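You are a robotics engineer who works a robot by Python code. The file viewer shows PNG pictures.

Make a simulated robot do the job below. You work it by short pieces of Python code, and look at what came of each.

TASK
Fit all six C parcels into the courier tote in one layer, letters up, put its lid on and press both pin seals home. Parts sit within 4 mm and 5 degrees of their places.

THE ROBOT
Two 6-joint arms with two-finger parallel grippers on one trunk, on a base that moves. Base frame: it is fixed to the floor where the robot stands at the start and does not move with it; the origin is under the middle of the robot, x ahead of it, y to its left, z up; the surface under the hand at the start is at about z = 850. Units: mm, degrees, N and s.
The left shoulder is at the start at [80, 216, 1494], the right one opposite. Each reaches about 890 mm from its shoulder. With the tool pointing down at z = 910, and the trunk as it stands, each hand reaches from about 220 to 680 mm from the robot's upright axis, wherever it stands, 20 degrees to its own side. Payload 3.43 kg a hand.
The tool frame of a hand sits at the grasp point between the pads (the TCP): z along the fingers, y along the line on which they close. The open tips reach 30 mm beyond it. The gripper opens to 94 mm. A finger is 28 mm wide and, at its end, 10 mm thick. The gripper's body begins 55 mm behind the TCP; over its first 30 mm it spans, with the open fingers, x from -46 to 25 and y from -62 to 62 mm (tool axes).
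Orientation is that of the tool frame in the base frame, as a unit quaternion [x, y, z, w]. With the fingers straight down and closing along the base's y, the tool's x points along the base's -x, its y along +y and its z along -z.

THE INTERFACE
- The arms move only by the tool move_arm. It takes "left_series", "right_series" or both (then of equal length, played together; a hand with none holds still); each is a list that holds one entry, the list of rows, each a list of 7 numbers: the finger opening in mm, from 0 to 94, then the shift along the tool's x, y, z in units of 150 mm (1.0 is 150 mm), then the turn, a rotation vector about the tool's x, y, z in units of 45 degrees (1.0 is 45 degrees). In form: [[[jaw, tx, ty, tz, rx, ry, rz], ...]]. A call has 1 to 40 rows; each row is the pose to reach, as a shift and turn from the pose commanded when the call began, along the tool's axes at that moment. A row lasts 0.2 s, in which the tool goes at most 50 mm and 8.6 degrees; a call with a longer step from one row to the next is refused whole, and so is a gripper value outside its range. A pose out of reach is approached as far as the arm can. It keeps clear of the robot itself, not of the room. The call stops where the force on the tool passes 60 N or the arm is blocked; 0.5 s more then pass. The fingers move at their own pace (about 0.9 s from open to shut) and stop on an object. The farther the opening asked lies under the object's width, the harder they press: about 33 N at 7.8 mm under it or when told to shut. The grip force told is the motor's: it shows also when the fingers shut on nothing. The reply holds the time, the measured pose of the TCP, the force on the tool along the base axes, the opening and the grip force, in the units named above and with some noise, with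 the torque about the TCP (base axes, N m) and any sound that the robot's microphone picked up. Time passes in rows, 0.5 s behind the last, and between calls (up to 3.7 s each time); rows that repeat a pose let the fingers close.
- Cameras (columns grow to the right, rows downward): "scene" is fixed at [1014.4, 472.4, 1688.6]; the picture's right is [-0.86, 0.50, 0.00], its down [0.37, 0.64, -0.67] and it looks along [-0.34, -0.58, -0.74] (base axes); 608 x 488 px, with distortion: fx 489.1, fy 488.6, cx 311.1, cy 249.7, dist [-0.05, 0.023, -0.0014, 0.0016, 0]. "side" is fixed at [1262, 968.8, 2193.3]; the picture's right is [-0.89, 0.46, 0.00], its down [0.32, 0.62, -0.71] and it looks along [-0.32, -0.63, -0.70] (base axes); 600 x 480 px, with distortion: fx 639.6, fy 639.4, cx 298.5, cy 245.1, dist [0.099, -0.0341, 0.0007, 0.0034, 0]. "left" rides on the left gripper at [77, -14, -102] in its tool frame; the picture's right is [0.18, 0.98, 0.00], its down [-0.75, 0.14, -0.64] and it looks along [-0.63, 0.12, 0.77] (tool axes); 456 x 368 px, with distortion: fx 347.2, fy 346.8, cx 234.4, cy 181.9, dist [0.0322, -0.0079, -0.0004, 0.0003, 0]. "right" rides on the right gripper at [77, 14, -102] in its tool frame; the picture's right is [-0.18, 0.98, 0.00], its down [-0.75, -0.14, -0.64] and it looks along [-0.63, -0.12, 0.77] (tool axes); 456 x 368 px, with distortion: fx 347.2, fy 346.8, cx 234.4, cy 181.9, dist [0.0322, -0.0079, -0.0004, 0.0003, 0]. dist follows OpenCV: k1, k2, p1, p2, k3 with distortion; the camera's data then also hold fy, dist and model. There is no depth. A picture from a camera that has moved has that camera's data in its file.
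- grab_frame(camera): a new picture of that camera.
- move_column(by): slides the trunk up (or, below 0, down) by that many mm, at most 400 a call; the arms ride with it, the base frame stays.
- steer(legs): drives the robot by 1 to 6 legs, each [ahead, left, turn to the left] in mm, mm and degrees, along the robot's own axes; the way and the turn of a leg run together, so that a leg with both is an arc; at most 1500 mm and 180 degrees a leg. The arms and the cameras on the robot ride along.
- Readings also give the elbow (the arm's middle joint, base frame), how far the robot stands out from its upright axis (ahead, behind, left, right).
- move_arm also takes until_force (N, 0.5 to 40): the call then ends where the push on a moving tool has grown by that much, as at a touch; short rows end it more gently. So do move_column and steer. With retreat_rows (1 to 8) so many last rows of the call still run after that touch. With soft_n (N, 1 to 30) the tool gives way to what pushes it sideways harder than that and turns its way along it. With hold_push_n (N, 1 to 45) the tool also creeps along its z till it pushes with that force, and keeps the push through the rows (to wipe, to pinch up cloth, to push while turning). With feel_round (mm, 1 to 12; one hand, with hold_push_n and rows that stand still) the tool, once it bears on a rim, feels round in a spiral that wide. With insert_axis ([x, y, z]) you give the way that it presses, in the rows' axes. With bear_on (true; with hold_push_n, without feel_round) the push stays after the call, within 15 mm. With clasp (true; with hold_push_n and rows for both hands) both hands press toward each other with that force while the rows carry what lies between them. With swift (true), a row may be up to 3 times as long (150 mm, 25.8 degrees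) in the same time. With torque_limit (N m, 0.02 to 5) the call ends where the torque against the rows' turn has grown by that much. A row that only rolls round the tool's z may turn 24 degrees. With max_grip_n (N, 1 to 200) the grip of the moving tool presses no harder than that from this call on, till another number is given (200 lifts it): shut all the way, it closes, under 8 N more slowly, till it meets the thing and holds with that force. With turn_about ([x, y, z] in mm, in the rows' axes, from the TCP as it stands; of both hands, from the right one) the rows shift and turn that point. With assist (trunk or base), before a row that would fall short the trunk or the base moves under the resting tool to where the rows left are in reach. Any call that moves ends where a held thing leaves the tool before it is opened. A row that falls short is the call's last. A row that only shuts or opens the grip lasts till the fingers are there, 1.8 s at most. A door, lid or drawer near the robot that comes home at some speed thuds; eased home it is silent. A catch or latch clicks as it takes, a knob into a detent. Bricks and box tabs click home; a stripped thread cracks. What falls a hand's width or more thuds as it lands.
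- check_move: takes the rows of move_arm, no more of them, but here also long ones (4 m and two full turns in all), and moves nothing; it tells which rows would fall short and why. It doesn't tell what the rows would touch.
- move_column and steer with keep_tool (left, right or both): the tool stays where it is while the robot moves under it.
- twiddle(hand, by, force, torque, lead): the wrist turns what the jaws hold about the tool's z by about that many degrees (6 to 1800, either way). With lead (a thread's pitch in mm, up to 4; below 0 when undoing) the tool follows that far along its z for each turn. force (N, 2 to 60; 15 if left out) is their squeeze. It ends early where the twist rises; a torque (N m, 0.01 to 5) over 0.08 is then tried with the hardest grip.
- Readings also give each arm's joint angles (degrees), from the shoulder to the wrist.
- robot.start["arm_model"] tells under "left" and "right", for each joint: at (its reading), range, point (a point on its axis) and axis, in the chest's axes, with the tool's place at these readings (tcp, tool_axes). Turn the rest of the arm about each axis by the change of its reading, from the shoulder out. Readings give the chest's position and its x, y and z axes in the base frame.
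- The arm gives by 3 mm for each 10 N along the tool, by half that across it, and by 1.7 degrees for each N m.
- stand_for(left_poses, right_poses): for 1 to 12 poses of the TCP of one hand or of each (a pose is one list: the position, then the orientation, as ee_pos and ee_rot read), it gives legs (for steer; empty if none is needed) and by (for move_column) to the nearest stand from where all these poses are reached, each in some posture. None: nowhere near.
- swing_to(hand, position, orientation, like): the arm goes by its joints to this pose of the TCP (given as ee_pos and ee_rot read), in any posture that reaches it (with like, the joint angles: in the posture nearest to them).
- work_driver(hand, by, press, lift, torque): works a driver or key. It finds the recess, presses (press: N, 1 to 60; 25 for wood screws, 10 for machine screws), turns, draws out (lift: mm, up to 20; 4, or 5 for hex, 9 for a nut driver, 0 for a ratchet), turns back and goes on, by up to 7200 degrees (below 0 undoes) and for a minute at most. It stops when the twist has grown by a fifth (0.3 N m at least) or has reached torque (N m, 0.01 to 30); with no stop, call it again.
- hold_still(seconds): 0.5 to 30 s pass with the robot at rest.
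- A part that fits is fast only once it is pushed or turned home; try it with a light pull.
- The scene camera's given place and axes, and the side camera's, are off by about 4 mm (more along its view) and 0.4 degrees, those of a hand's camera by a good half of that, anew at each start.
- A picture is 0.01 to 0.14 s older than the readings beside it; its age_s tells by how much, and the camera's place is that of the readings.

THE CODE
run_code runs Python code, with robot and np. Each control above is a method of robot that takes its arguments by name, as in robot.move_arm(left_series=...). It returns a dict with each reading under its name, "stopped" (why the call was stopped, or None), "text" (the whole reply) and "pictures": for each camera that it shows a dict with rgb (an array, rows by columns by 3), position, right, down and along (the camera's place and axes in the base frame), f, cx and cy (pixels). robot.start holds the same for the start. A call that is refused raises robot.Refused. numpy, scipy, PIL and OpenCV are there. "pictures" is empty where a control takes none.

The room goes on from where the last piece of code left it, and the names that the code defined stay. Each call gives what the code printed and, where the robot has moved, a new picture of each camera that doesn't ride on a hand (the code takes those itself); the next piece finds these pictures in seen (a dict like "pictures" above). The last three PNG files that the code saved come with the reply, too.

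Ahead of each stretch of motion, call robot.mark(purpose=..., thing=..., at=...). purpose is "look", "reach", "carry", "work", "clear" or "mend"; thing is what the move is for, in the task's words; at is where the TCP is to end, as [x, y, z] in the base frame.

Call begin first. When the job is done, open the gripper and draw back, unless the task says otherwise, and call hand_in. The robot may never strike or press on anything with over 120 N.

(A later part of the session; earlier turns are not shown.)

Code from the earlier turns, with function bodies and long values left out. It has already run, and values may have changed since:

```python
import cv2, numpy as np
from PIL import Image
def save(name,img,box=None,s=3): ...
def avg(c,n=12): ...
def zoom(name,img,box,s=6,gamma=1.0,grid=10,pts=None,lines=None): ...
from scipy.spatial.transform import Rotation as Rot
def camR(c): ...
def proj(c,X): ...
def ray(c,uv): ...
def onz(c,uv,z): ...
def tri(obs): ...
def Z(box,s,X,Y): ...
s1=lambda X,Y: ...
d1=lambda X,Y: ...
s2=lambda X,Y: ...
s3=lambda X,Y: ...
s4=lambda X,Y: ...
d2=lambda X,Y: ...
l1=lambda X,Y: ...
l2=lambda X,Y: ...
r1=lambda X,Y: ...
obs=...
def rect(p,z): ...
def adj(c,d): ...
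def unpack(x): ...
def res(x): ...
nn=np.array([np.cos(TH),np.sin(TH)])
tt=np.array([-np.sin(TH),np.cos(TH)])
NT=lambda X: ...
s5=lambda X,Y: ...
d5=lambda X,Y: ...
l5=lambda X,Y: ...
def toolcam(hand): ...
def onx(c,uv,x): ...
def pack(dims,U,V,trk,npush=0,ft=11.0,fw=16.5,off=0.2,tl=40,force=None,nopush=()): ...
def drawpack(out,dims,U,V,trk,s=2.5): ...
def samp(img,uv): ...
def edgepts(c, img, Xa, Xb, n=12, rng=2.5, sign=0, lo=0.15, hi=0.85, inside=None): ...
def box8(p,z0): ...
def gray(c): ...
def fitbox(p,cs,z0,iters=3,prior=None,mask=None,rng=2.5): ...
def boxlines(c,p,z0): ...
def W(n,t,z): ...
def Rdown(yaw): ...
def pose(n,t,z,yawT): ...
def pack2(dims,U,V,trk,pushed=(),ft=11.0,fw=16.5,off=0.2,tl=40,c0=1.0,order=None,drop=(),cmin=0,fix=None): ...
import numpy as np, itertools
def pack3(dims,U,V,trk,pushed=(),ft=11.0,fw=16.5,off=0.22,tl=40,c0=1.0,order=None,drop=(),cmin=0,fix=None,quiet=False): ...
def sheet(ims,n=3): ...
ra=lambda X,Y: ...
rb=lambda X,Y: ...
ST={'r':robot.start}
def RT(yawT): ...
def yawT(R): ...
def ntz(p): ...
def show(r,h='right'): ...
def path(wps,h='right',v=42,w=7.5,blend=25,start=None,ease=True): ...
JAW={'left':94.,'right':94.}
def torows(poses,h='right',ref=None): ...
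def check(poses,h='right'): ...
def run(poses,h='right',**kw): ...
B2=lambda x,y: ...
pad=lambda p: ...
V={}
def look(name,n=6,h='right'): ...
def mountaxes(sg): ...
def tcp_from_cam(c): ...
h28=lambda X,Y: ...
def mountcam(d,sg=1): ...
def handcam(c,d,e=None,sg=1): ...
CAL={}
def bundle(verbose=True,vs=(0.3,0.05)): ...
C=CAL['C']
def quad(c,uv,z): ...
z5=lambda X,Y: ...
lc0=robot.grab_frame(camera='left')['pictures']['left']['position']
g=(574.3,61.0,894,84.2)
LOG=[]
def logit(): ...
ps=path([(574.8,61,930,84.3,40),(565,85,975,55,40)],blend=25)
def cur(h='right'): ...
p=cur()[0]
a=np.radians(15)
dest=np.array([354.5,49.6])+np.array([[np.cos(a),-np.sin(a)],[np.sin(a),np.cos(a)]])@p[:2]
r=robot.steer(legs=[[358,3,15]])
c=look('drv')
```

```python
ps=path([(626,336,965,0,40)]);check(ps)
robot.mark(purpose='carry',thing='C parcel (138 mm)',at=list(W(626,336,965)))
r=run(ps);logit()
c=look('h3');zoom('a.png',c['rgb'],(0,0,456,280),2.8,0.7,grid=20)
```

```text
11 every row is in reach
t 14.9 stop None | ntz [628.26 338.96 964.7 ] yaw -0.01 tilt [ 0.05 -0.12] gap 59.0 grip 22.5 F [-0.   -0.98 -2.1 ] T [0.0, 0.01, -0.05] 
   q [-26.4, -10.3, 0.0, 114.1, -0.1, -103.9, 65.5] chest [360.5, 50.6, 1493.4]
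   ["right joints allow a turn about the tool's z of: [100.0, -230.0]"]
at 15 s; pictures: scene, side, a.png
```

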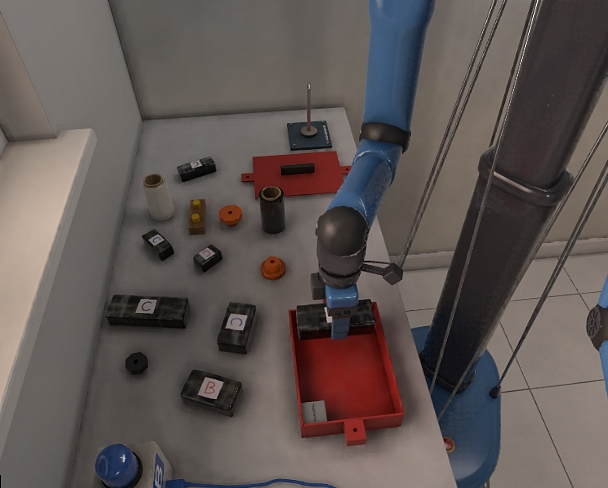

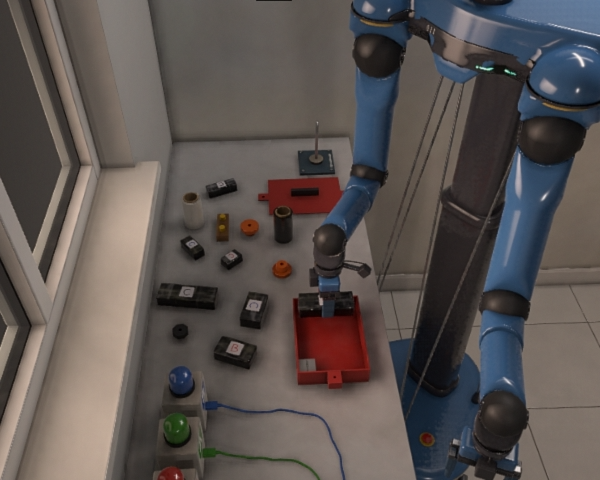

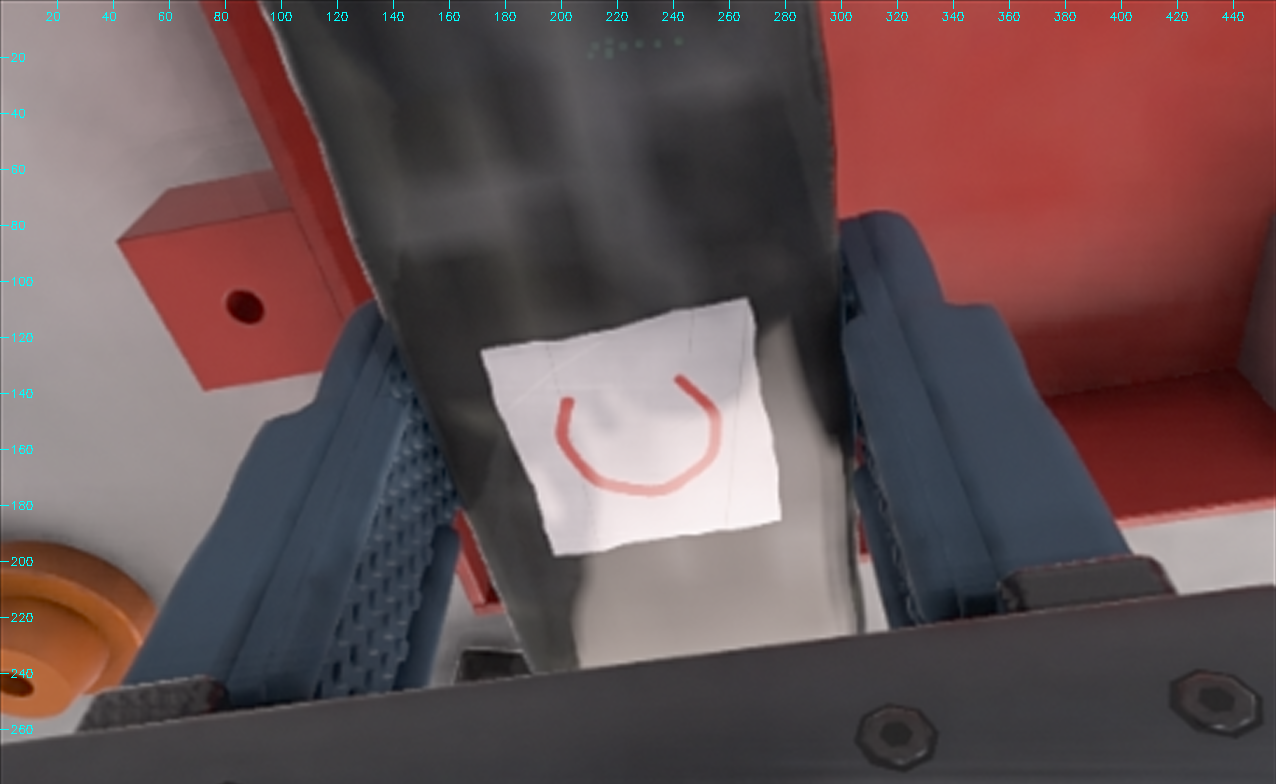

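```python
print(ntz(tcp_from_cam(robot.grab_frame(camera='right')['pictures']['right'])[0]),LOG)
def blob(c,uv,r=8,dark=True,ch=0):
    x,y=int(round(uv[0])),int(round(uv[1]));im=c['rgb'][y-r:y+r+1,x-r:x+r+1,ch].astype(float)
    edge=np.r_[im[0],im[-1],im[:,0],im[:,-1]];bg=np.median(edge)
    d=bg-im if dark else im-bg;w=np.clip((d/d.max()-0.3)/0.35,0,1);yy,xx=np.mgrid[-r:r+1,-r:r+1]
    return np.array([x+(w*xx).sum()/w.sum(),y+(w*yy).sum()/w.sum()]),w.sum()
print(blob(c,h28(244,307),10),h28(244,307))
obs['holeA'].append(('h3',blob(c,h28(244,307),10)[0]))
obs['earA1'].append(('h3',h28(116,241)));obs['earA2'].append(('h3',h28(205,391)))
obs['rim_farA'].append(('h3',h28(474,614)))
obs['or2'].append(('h3',h28(15,686)))
obs['l3a'].append(('p3g',h28(481,350)));obs['l3b'].append(('p3g',h28(748,297)));obs['l3c'].append(('p3g',h28(780,519)));obs['l3d'].append(('p3g',h28(554,555)))
bundle();X=CAL['X'];C=CAL['C']
for k in ['l3a','l3b','l3c','l3d','holeA','holeB','rim_farA','rim_farB','rim_nearA','rim_nearB','trk']: print(k,ntz(X[k]))
zr=CAL['z']['rim']
print('rim inner/outer',NT(onz(C['h3'],[h28(200,3),h28(232,3),h28(1275,497),h28(1275,508),h28(1130,527),h28(1120,517)],zr)))
for z in (854,856,858): print(z,NT(onz(C['h3'],[h28(1060,396),h28(1235,369)],z)))
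zoom('a.png',c['rgb'],(30,0,150,150),7,0.8)
zoom('b.png',c['rgb'],(350,60,456,200),7,0.8)
```

```text
[628.26 338.96 964.7 ] [array([-1.47, -0.02, -0.66]), array([-0.24, -0.16, -0.33]), array([ 0.72, -0.39, -0.9 ])]
(array([ 87.23, 109.3 ]), np.float64(122.13325199684158)) [ 86.82 109.32]
cost 29.89065444822359 280
[[-2.6  -1.6  -1.7  -0.04  0.13 -0.22]
 [ 0.15  0.2   1.71 -0.05  0.07 -0.11]
 [-0.7  -0.69  1.55 -0.05  0.01 -0.15]
 [-3.15  2.95  1.89  0.19 -0.14 -0.08]]
{'rim': np.float64(902.69), 'table': np.float64(851.42), 'lid': np.float64(857.31), 'pin': np.float64(888.0)} [ 0.88 29.5  13.83]
{'R0': array([-0.02, -0.04,  0.01, -0.  ,  0.  , -0.  ]), 'h3': array([-0.1 , -0.05,  0.04, -0.  ,  0.01, -0.  ]), 'p3': array([ 0.23,  0.08,  0.17,  0.02, -0.03, -0.  ]), 'p3g': array([-0.26, -0.06, -0.18, -0.01,  0.02,  0.  ])}
S rms 0.12 []
D rms 0.16 []
L0 rms 0.31 []
h3 rms 0.07 []
R0 rms 0.07 []
p3 rms 0.16 []
p3g rms 0.07 []
l3a [589.87  43.13 885.92]
l3b [555.82  45.05 886.31]
l3c [559.2   81.64 885.16]
l3d [593.54  79.79 884.63]
holeA [626.53 264.3  902.7 ]
holeB [626.14 532.99 902.81]
rim_farA [712.78 281.16 902.61]
rim_farB [712.83 516.87 902.81]
rim_nearA [539.35 281.75 902.69]
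rim_nearB [539.41 516.72 902.69]
trk [668.19 471.83 895.35]
rim inner/outer [[578.09 280.9 ]
 [578.91 285.62]
 [708.32 459.97]
 [711.55 460.62]
 [711.72 431.26]
 [708.35 428.81]]
854 [[709.59 430.99]
 [709.24 472.67]]
856 [[708.12 430.28]
 [707.77 471.57]]
858 [[706.65 429.57]
 [706.3  470.46]]
at 15 s; pictures: a.png, b.png
```

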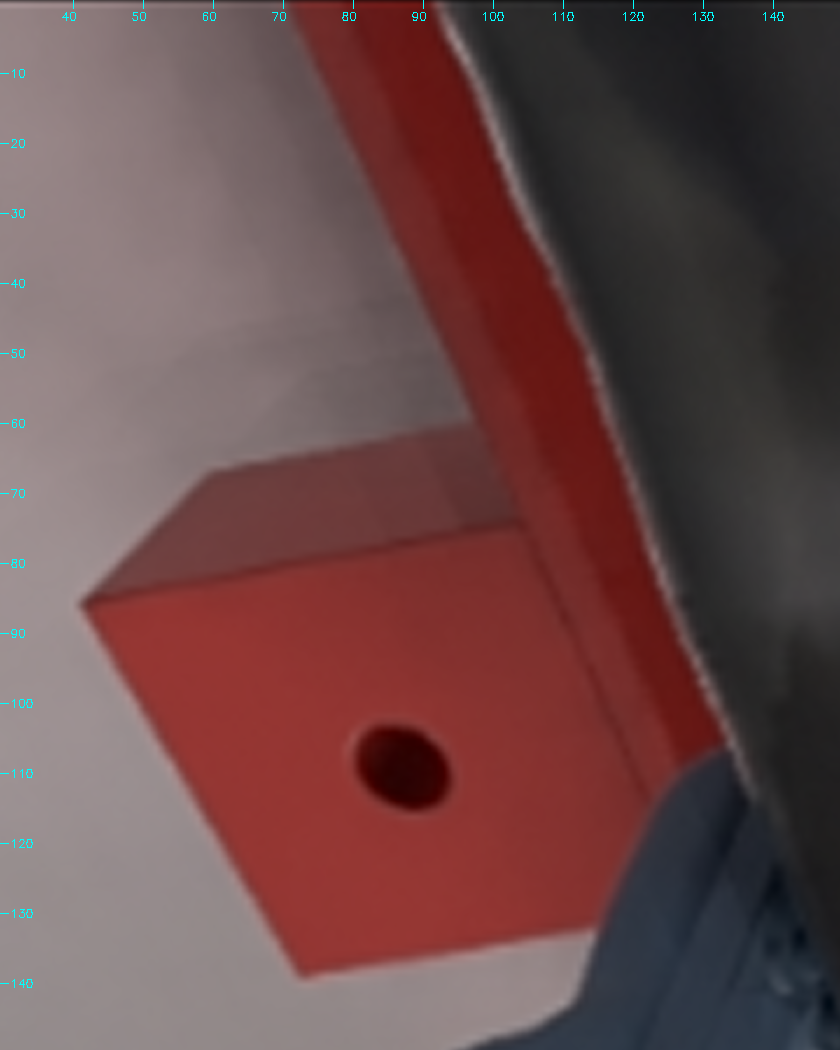

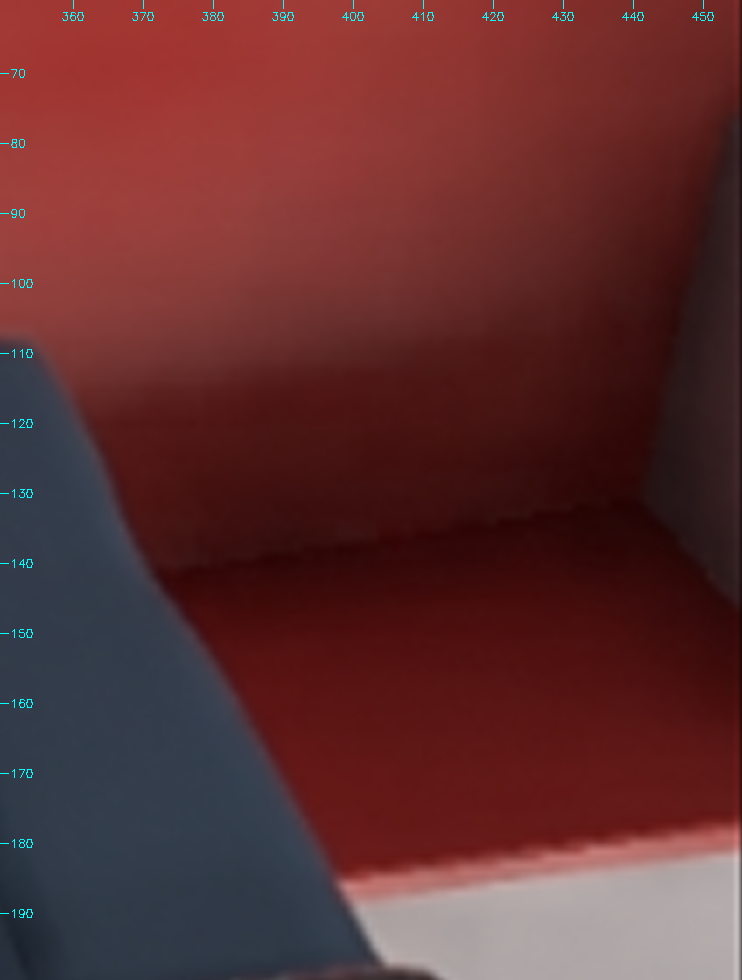

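```python
ps=path([(626,335.3,925,0,40),(626,335.3,897,0,40)],v=30);print(ps)
robot.mark(purpose='carry',thing='C parcel (138 mm)',at=list(W(626,335.3,897)))
r=run(ps);logit()
c=look('s3');zoom('a.png',c['rgb'],(0,0,456,280),2.8,0.7,grid=20)
```

```text
[[627.53 337.78 951.89  -0.01  40.  ]
 [626.36 335.88 928.59  -0.    40.  ]
 [626.   335.3  905.19   0.    40.  ]
 [626.   335.3  897.     0.    40.  ]]
t 16.2 stop None | ntz [623.46 332.03 899.37] yaw 0.09 tilt [-0.03 -0.03] gap 59.0 grip 22.5 F [ 0.22 -1.    1.8 ] T [0.08, 0.13, 0.05] 
   q [-26.4, -11.5, 0.0, 103.3, 0.0, -92.0, 65.4] chest [360.5, 50.7, 1493.5]
   ["right joints allow a turn about the tool's z of: [100.0, -230.0]"]
at 16 s; pictures: scene, side, a.png
```

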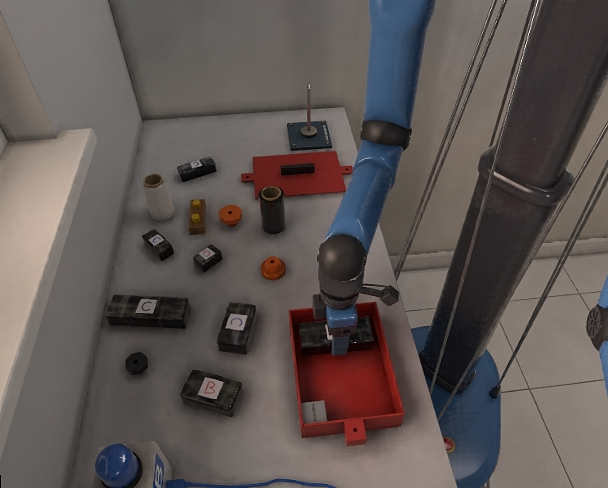

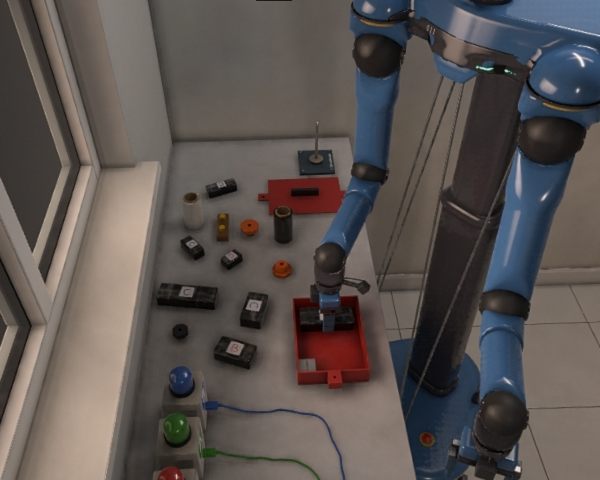

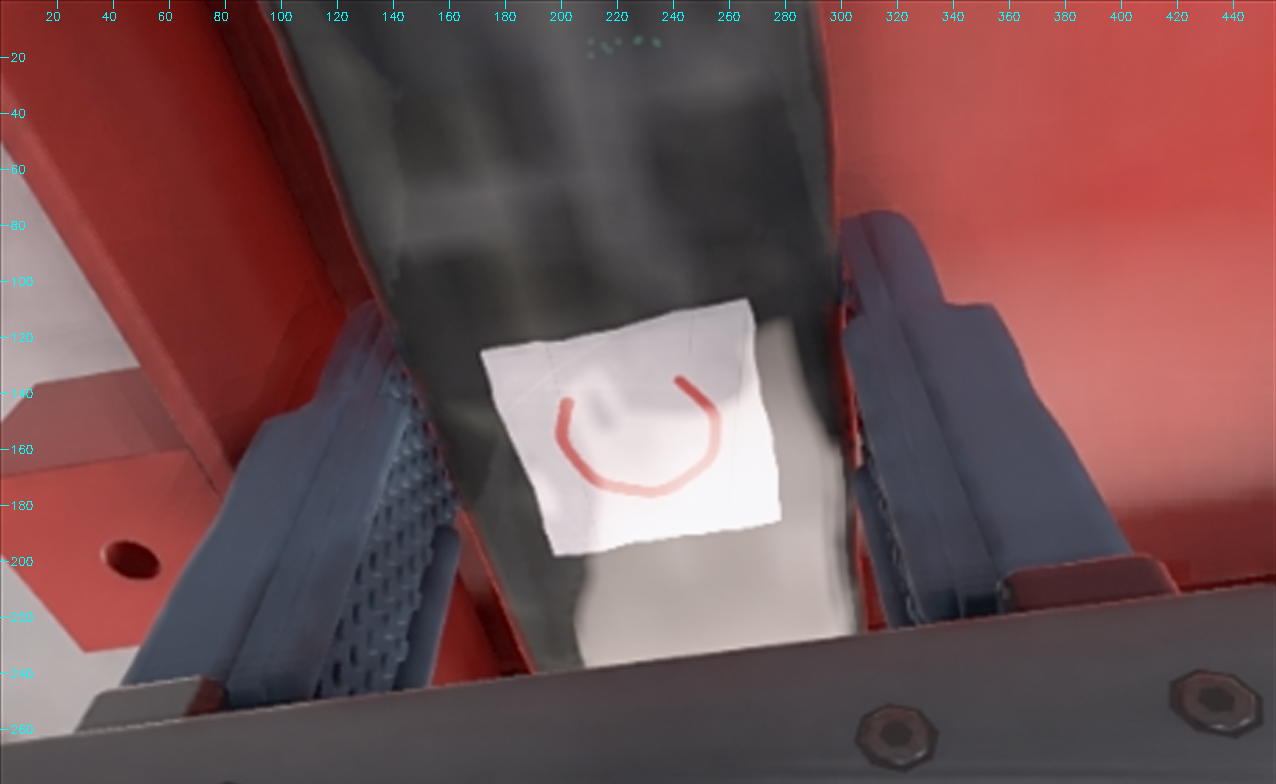

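```python
CMD={'p':np.array([623.6,332.2,897.6,0.05])}
def cref(): return W(*CMD['p'][:3]),RT(CMD['p'][3])
def cstart(j=None): return np.r_[CMD['p'],JAW['right'] if j is None else j]
def P_(wps,**k):
    k.setdefault('start',cstart());return path(wps,**k)
def chain(*parts):
    """parts: ('p',wps,kw) path from the last pose, or ('r',rows) literal poses"""
    out=[];last=cstart()
    for pt in parts:
        a=path(pt[1],start=last.copy(),**(pt[2] if len(pt)>2 else {})) if pt[0]=='p' else np.array(pt[1],float)
        out.append(a);last=a[-1]
    return np.vstack(out)
def check(poses):
    t=robot.check_move(right_series=[torows(poses,ref=cref())])['text'];print(len(poses),t);return 'every row is in reach' in t
def run(poses,**kw):
    r=robot.move_arm(right_series=[torows(poses,ref=cref())],**kw);ST['r']=r;JAW['right']=float(poses[-1][4]);show(r);logit()
    if r['stopped'] is None: CMD['p']=np.array(poses[-1][:4],float);print('   err',ntz(cur()[0])-CMD['p'][:3],round((yawT(cur()[1])-CMD['p'][3]+180)%360-180,2))
    else: CMD['p']=np.r_[ntz(cur()[0]),yawT(cur()[1])]
    return r
ps=chain(('r',[[623.6,334.4,898.6,0,63.5]]*3),('p',[(623.6,334.4,965,0,63.5),(930,237,1015,-9,78)],dict(blend=30)))
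if check(ps):
    robot.mark(purpose='reach',thing='C parcel (157 mm)',at=list(W(930,237,1015)))
    r=run(ps)
    c=look('p1');zoom('a.png',c['rgb'],(0,0,456,280),2.8,0.7,grid=20)
```

```text
14 every row is in reach
t 19.9 stop None | ntz [ 929.98  236.53 1013.85] yaw -8.97 tilt [-0.31  0.12] gap 78.0 grip 0.1 F [-0.31 -0.03 -0.4 ] T [0.0, 0.0, 0.0] 
   q [18.3, 16.8, 0.0, 91.0, 0.2, -108.0, 29.7] chest [360.9, 50.5, 1493.4]
   ["right joints allow a turn about the tool's z of: [140.0, -200.0]"]
   err [-0.02 -0.47 -1.15] 0.03
at 20 s; pictures: scene, side, a.png
```

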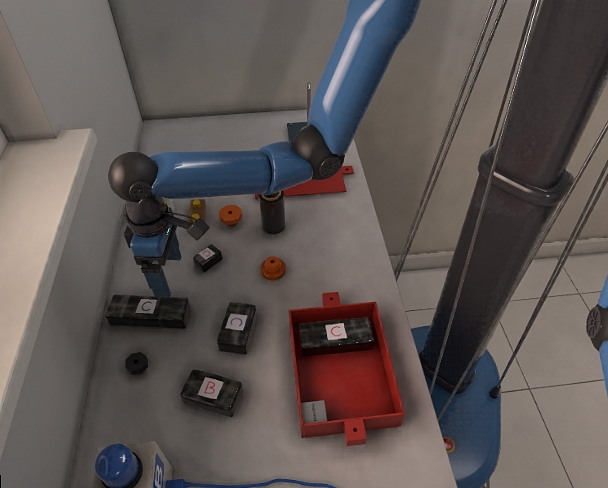

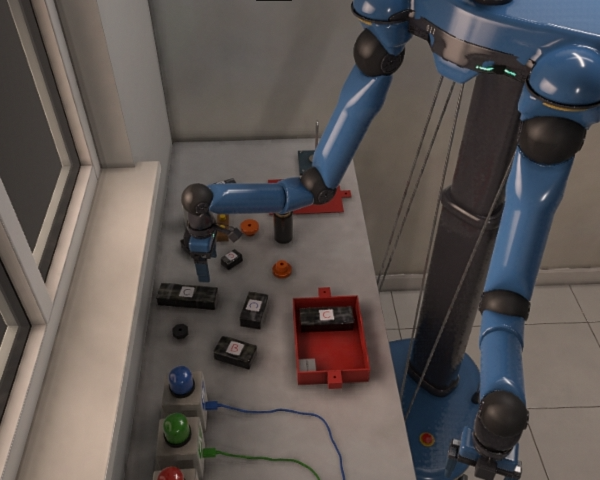

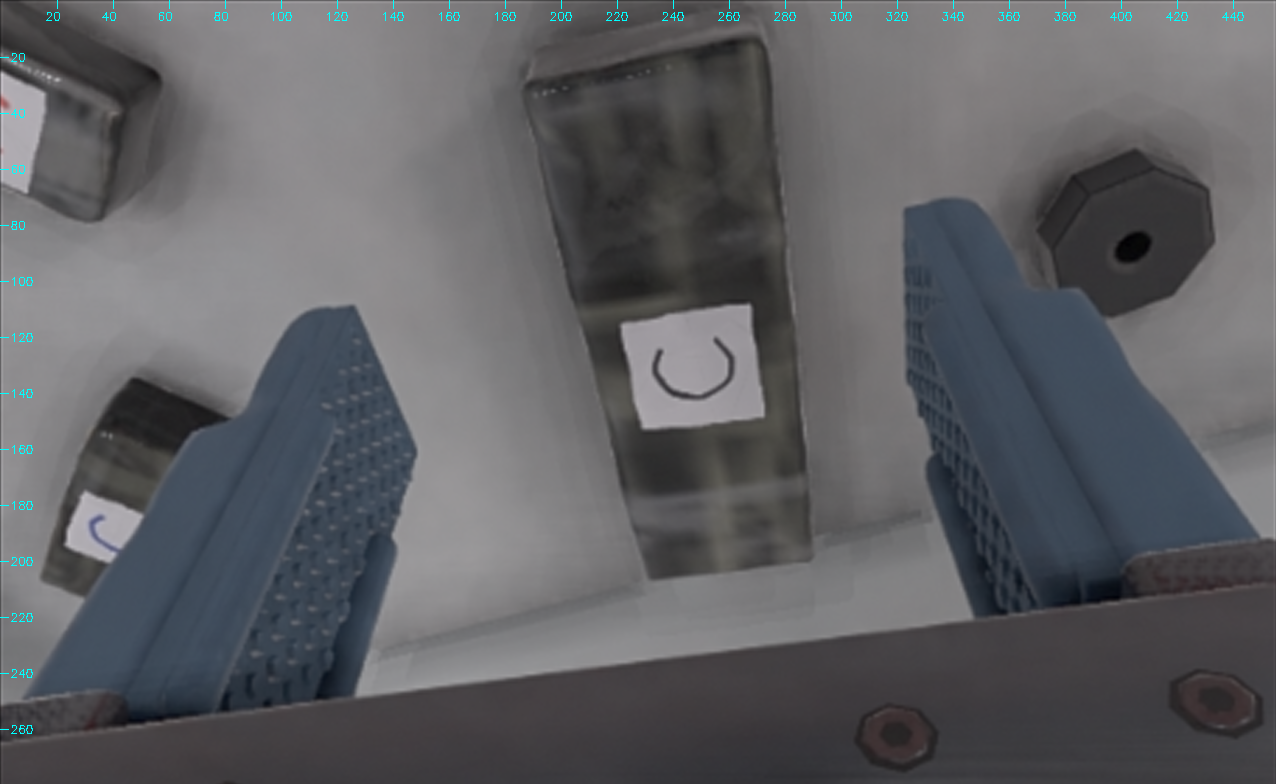

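```python
obs['l1a']=[('S',s2(436,139)),('p1',h28(621,323))]
obs['l1b']=[('S',s2(405,238)),('p1',h28(751,304))]
obs['l1c']=[('S',s2(280,233)),('p1',h28(765,417))]
obs['l1d']=[('S',s2(318,131)),('p1',h28(642,430))]
obs['oct'].append(('p1',blob(c,h28(1133,246),10,ch=1)[0]))
bundle();X=CAL['X'];C=CAL['C']
for k in ['l1a','l1b','l1c','l1d','oct','holeA','holeB']: print(k,ntz(X[k]))
zoom('a.png',c['rgb'],(170,0,310,220),5.5,0.6)
def scene(n=8,name='scene'):
    q=avg(name,n);return adj(q,CAL['d'][0 if name=='scene' else 1])
def topview(c,z,box=(520,730,250,550),s=4,gamma=0.6,rects=(),name=None):
    n0,n1,t0,t1=box;tg,ng=np.meshgrid(t1-np.arange(int((t1-t0)*s))/s,n1-np.arange(int((n1-n0)*s))/s)
    Xw=np.c_[ng.ravel()[:,None]*nn+tg.ravel()[:,None]*tt,np.full(ng.size,z)];uv=proj(c,Xw).reshape(*ng.shape,2).astype(np.float32)
    o=cv2.remap((255*(np.clip(c['rgb'],0,255)/255)**gamma).astype(np.float32),uv[...,0],uv[...,1],cv2.INTER_CUBIC);o=np.clip(o,0,255).astype(np.uint8).copy()
    T=lambda n,t:(int(round((t1-t)*s)),int(round((n1-n)*s)))
    for t in range(int(t0//10+1)*10,int(t1),10):
        x=T(n1,t)[0];cv2.line(o,(x,0),(x,8),(0,255,255),1);cv2.putText(o,str(t),(x-12,20),0,0.35,(0,255,255),1)
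    for n in range(int(n0//10+1)*10,int(n1),10):
        y=T(n,t1)[1];cv2.line(o,(0,y),(8,y),(0,255,255),1);cv2.putText(o,str(n),(10,y+4),0,0.35,(0,255,255),1)
    for a,b,cc,d in rects: cv2.rectangle(o,T(a,cc),T(b,d),(0,255,0),1)
    if name: Image.fromarray(o).save(name)
    return o
INNER=(543.6,708.5,285.3,512.7)
sc=scene();topview(sc,888,rects=[INNER],name='b.png');
```

```text
cost 32.15645565170417 304
[[-2.85 -1.57 -3.11 -0.05  0.19 -0.16]
 [ 0.1  -0.46  0.81 -0.03  0.14 -0.05]
 [-0.84 -0.79  1.49 -0.06  0.03 -0.21]
 [-3.19  2.83  1.82  0.15 -0.15 -0.08]]
{'rim': np.float64(903.08), 'table': np.float64(851.92), 'lid': np.float64(857.27), 'pin': np.float64(886.85)} [ 0.84 29.33 13.81]
{'R0': array([-0.03, -0.02, -0.01, -0.  ,  0.01,  0.  ]), 'h3': array([-0.16, -0.04,  0.03, -0.  ,  0.01, -0.  ]), 'p1': array([ 0.07, -0.05,  0.05, -0.01, -0.01, -0.01]), 'p3': array([ 0.25,  0.07,  0.16,  0.02, -0.03, -0.  ]), 'p3g': array([-0.29, -0.04, -0.17, -0.01,  0.02,  0.  ])}
S rms 0.12 []
D rms 0.16 []
L0 rms 0.31 []
h3 rms 0.08 []
R0 rms 0.08 []
p1 rms 0.1 []
p3 rms 0.16 []
p3g rms 0.07 []
l1a [977.93 212.07 881.81]
l1b [984.   246.49 881.78]
l1c [1020.34  240.38  881.22]
l1d [1012.93  205.26  881.42]
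oct [1008.56  345.12  869.81]
holeA [626.36 264.52 903.11]
holeB [625.68 532.85 903.2 ]
at 20 s; pictures: a.png, b.png
```

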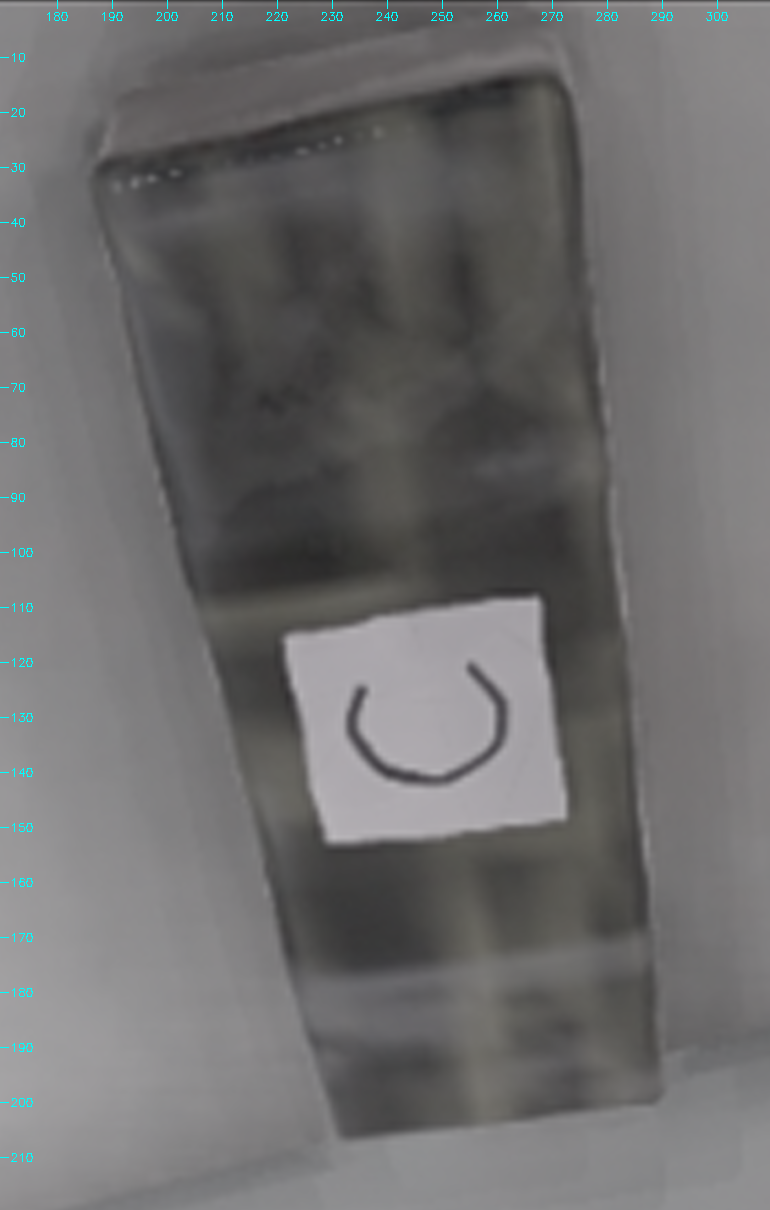

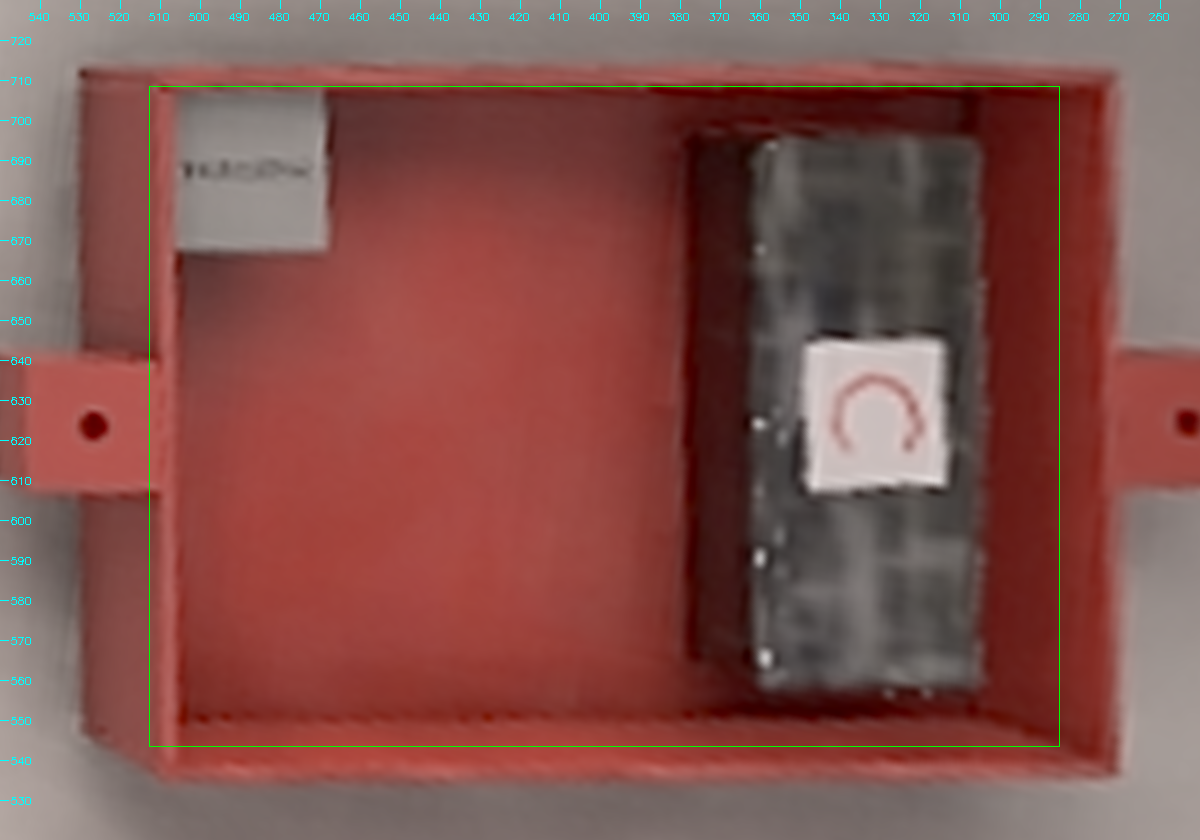

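```python
z55=lambda X,Y:Z((170,0),5.5,X,Y)
for z in (879,880.5,882): quad(C['p1'],[z55(86,163),z55(573,58),z55(664,1101),z55(340,1141)],z)
print('near bottom',NT(onz(C['p1'],[z55(115,100),z55(300,60),z55(500,8)],852)))
box=(900,1100,170,285)
a=topview(C['p1'],880.5,box,5);b=topview(C['S'],880.5,box,5)
Image.fromarray(np.hstack([a,b])).save('a.png')
```

```text
ctr [997.8  226.34] a 56.1 @81.1 b 161.9 @-9.5
ctr [996.93 226.58] a 55.8 @81.1 b 160.8 @-9.5
ctr [996.05 226.82] a 55.4 @81.1 b 159.8 @-9.5
near bottom [[914.38 212.08]
 [917.85 236.01]
 [920.63 261.44]]
at 20 s; pictures: a.png
```

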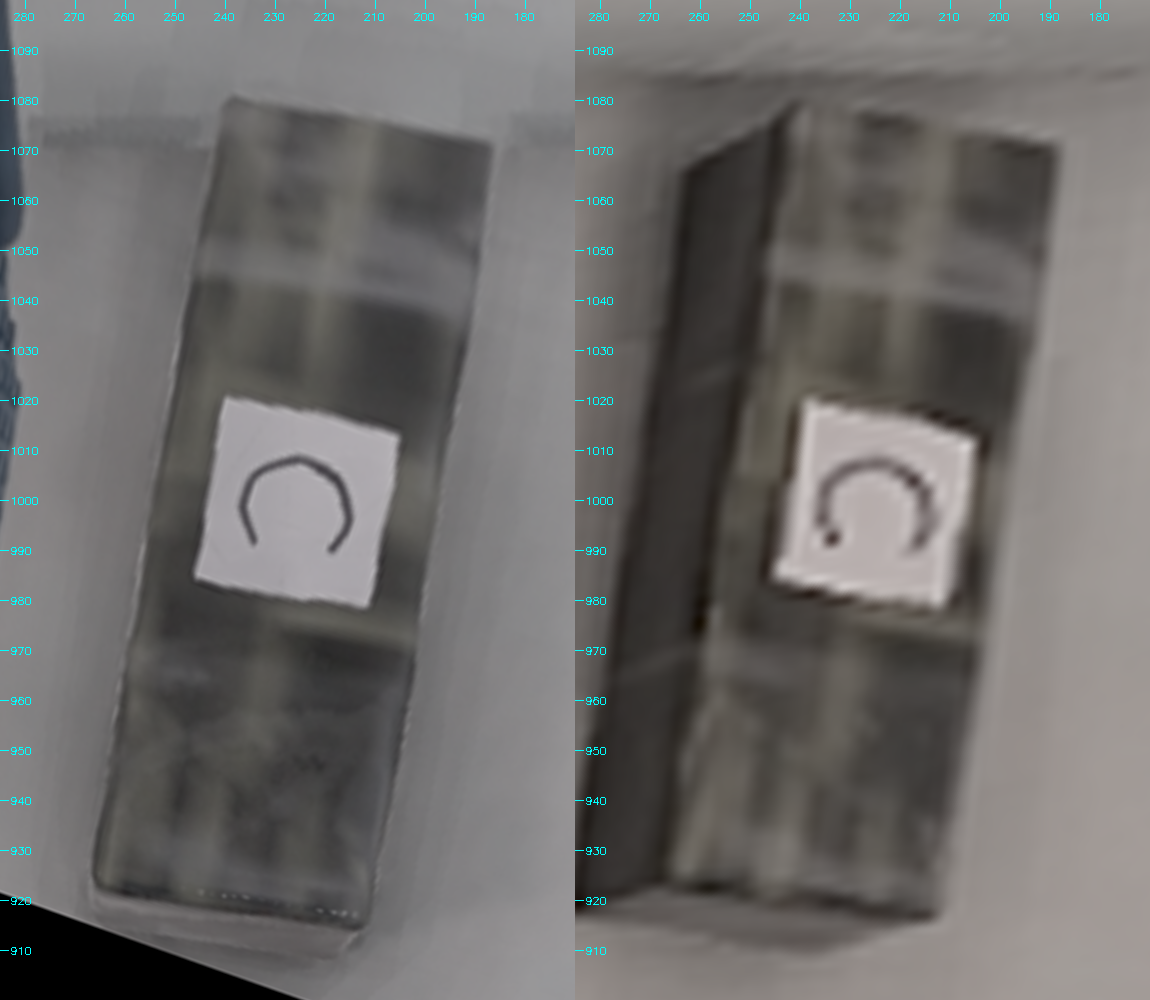

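```python
box=(830,1060,-20,150)
a=topview(C['p1'],879,box,4);b=topview(C['S'],879,box,4)
Image.fromarray(np.hstack([a,b])).save('b.png')
a=topview(C['S'],881,(760,880,220,350),4);b=topview(C['S'],880,(860,980,-300,-170),4)
Image.fromarray(np.hstack([a,b])).save('c.png')
dims=[(160,55.8),(98,55.7),(138.5,55.7),(74,34),(55,33.5),(96,34)]
ims=[]
for pushed in [(0,1,2,4),(0,1,2,3,4,5)]:
  for f in [(0,0,1),(0,1,1),(1,0,1)]:
    o=pack3(dims,227.4,165,(41,40.5),pushed,tl=8,cmin=1.5,fix=dict(enumerate(f)),c0=0.3,ft=10.3,fw=10.3)
    if o: ims.append(drawpack(o,dims,227.4,165,(41,40.5),1.8))
if ims: sheet(ims)
```

```text
(0, 1, 2, 4) () {0: 0, 1: 0, 2: 1} none 2
(0, 1, 2, 4) () {0: 0, 1: 1, 2: 1} c 1.5 bound 1.5 0
  P3 (1, 0, 1) [28.15 69.55] [28.15 39.08] [39.65 70.75]
  P1 (0, 0, 1) [147.1  36.1] [111.9  36.1] [145.9  39.7]
  P5 (1, 0, 1) [210.35  93.06] [210.35 105.16] [185.35  95.5 ]
  P2 (1, 0, 1) [ 84.15 115.7 ] [ 84.15 137.26] [ 95.65 114.5 ]
  P6 (1, 0, 0) [166.  116.7] [166.    95.58] [164.8 115.5]
  P4 (1, 1, 0) [129.3 117.4] [129.3 117.4] [130.5 116.2]
(0, 1, 2, 4) () {0: 1, 1: 0, 2: 1} none 2
(0, 1, 2, 3, 4, 5) () {0: 0, 1: 0, 2: 1} none 2
(0, 1, 2, 3, 4, 5) () {0: 0, 1: 1, 2: 1} c 3.3 bound 3.3 0
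  P3 (1, 0, 1) [28.15 69.55] [28.15 39.08] [41.45 72.55]
  P1 (0, 0, 1) [136.3  28.2] [101.1  28.2] [139.3  41.5]
  P6 (1, 0, 1) [ 73.3 104.4] [73.3  83.28] [ 86.6 107.4]
  P2 (1, 0, 1) [118.45 105.4 ] [118.45  83.84] [131.75 108.4 ]
  P5 (1, 1, 1) [163.35 134.5 ] [163.35 134.5 ] [166.35 109.5 ]
  P4 (0, 0, 1) [183.6  73.4] [194.4  73.4] [186.6  86.7]
(0, 1, 2, 3, 4, 5) () {0: 1, 1: 0, 2: 1} c 2.5 bound 2.5 0
  P3 (1, 0, 1) [28.15 95.45] [ 28.15 125.92] [40.65 71.75]
  P2 (0, 0, 1) [176.1   28.15] [197.66  28.15] [151.1   40.65]
  P1 (1, 0, 1) [84.2 84.7] [ 84.2 119.9] [96.7 82.5]
  P6 (1, 0, 1) [129.4 116.7] [129.4   95.58] [141.9 114.5]
  P5 (1, 1, 1) [169.35 132.8 ] [169.35 132.8 ] [167.15 107.8 ]
  P4 (0, 0, 1) [190.1  73.3] [206.38  73.3 ] [187.9  85.8]
at 20 s; pictures: b.png, c.png, a.png
```

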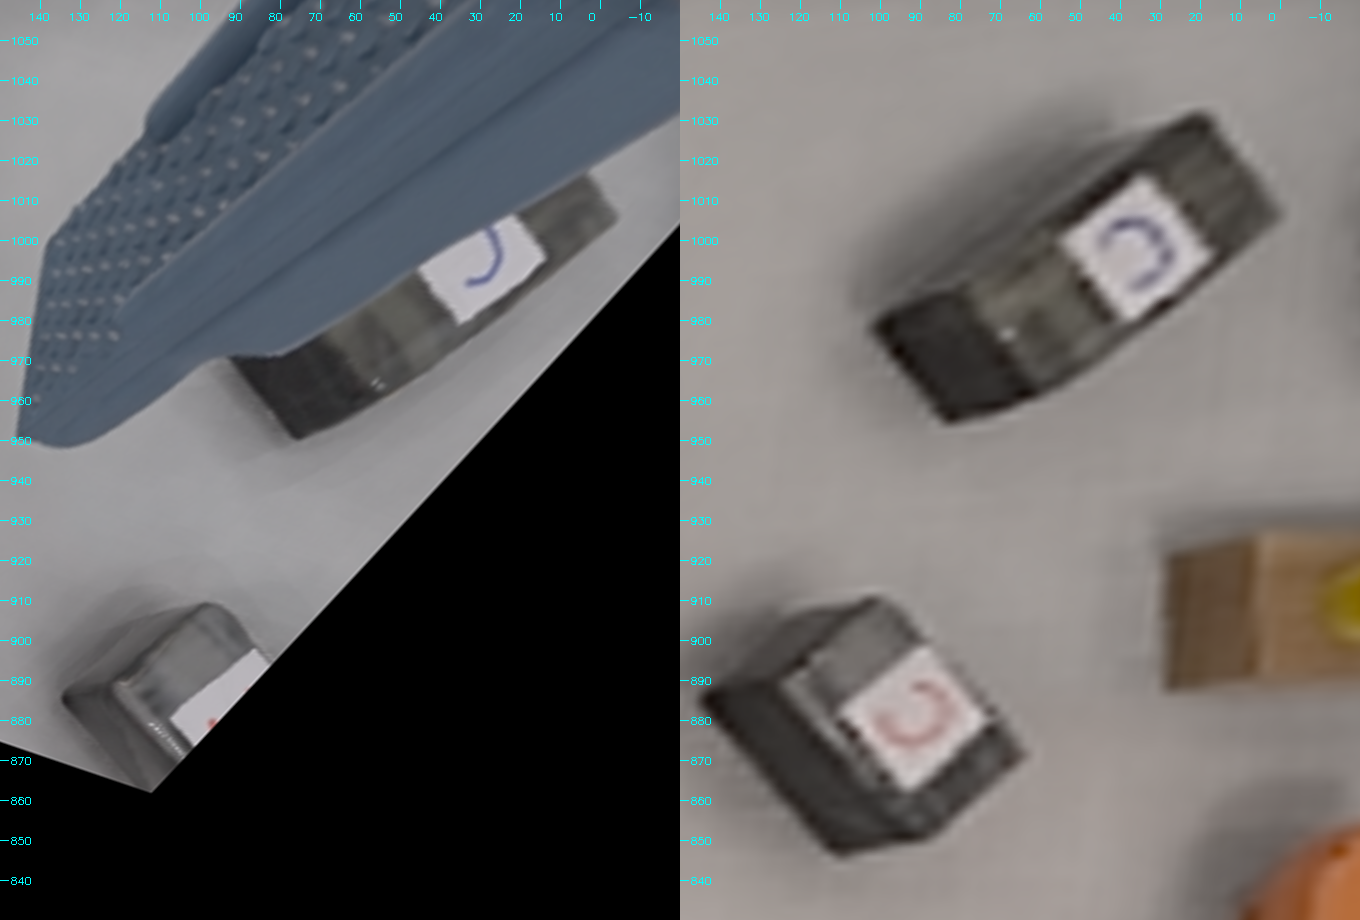

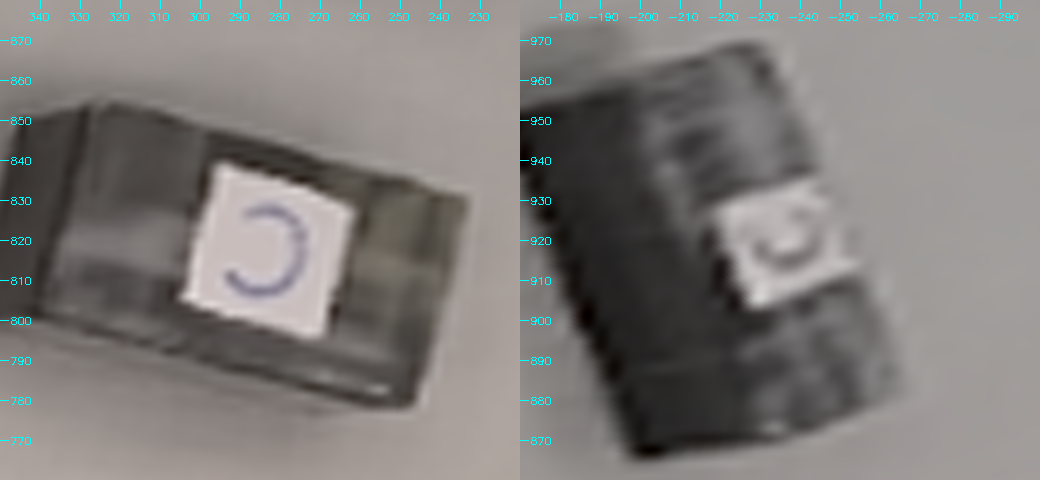

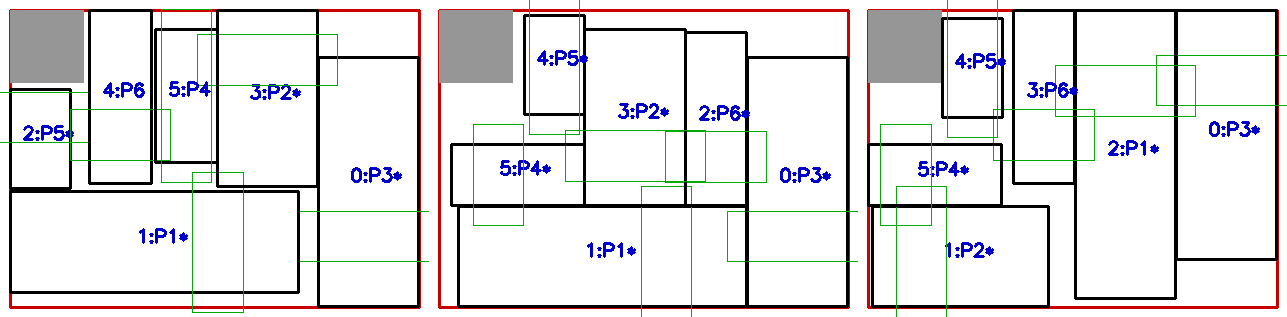

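```python
mc=mountcam(CAL['d'][3]);print('rail start',onx(mc,[ra(585,372),ra(640,400),rb(305,345)],13.5))
g=(997.2,226.6,898.5,-9.4)
ps=chain(('p',[(g[0],g[1],950,g[3],74),(*g,74)],dict(blend=30)),('r',[[*g,40]]))
if check(ps):
    robot.mark(purpose='reach',thing='C parcel (157 mm)',at=list(W(*g[:3])))
    r=run(ps,max_grip_n=25)
    c=look('p1g');zoom('a.png',c['rgb'],(0,0,456,280),2.8,0.7,grid=20)
```

```text
rail start [[ 13.5  -47.45   3.68]
 [ 13.5  -43.01  -0.14]
 [ 13.5   47.95   3.84]]
6 every row is in reach
t 22.7 stop None | ntz [999.26 228.51 895.38] yaw -9.22 tilt [ 0.04 -0.06] gap 59.1 grip 22.4 F [ 0.63 -0.92 -0.1 ] T [0.0, -0.04, 0.01] 
   q [21.8, 29.2, 0.0, 50.3, -0.1, -79.4, 26.5] chest [361.0, 50.6, 1493.4]
   ["right joints allow a turn about the tool's z of: [140.0, -190.0]"]
   err [ 2.06  1.91 -3.12] 0.18
at 23 s; pictures: scene, side, a.png
```

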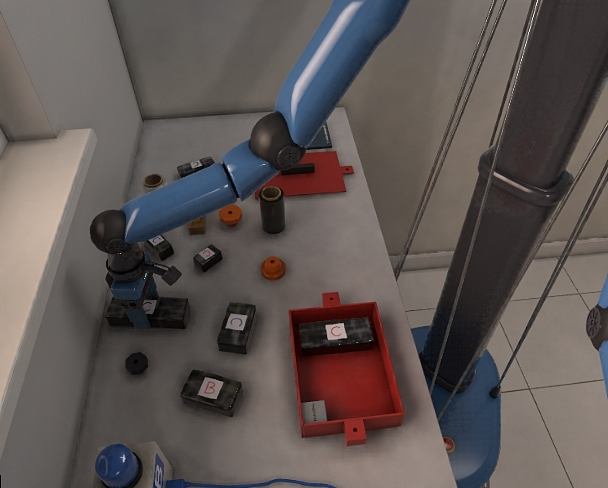

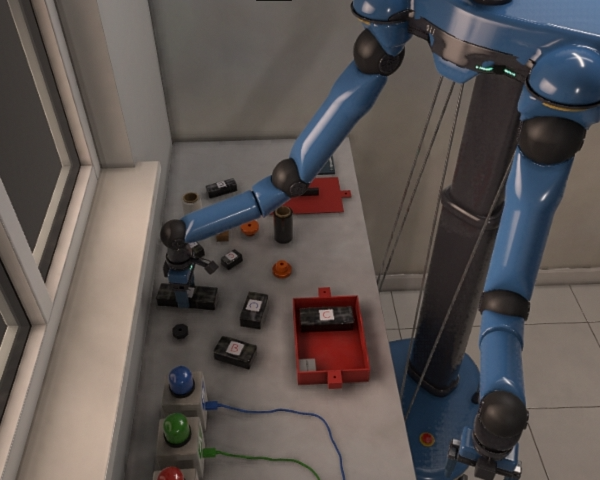

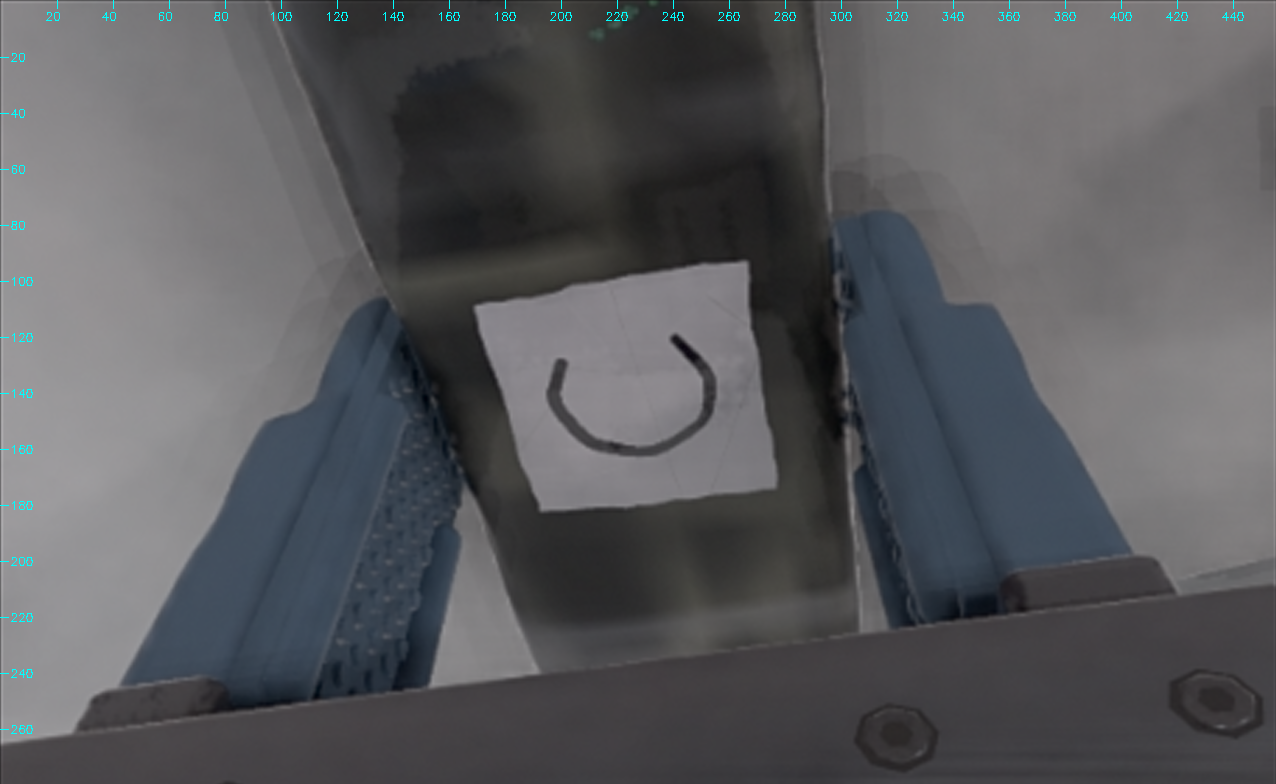

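```python
c=avg('right',24);c.update(tcp=V['p1g']['tcp'],R=V['p1g']['R'],gap=59.1);V['p1g']=c
zoom('a.png',c['rgb'],(115,90,205,245),8,0.45)
zoom('b.png',c['rgb'],(275,60,350,230),8,0.45)
mc=mountcam(CAL['d'][3])
def ontz(uv,z): return onz(mc,uv,z)
print('left edge',ontz([h28(270,3),h28(388,290),h28(470,490),h28(540,672)],15)[:,:2])
print('right edge',ontz([h28(815,3),h28(828,180),h28(845,380),h28(858,630)],15)[:,:2])
zoom('c.png',V['p3']['rgb'],(290,60,380,230),7,0.5)
```

```text
left edge [[ 55.66 -28.83]
 [ 21.6  -28.62]
 [-12.34 -28.37]
 [-55.08 -28.79]]
right edge [[ 45.22  28.42]
 [ 25.78  28.49]
 [ -2.9   28.86]
 [-54.25  28.01]]
at 23 s; pictures: a.png, b.png, c.png
```

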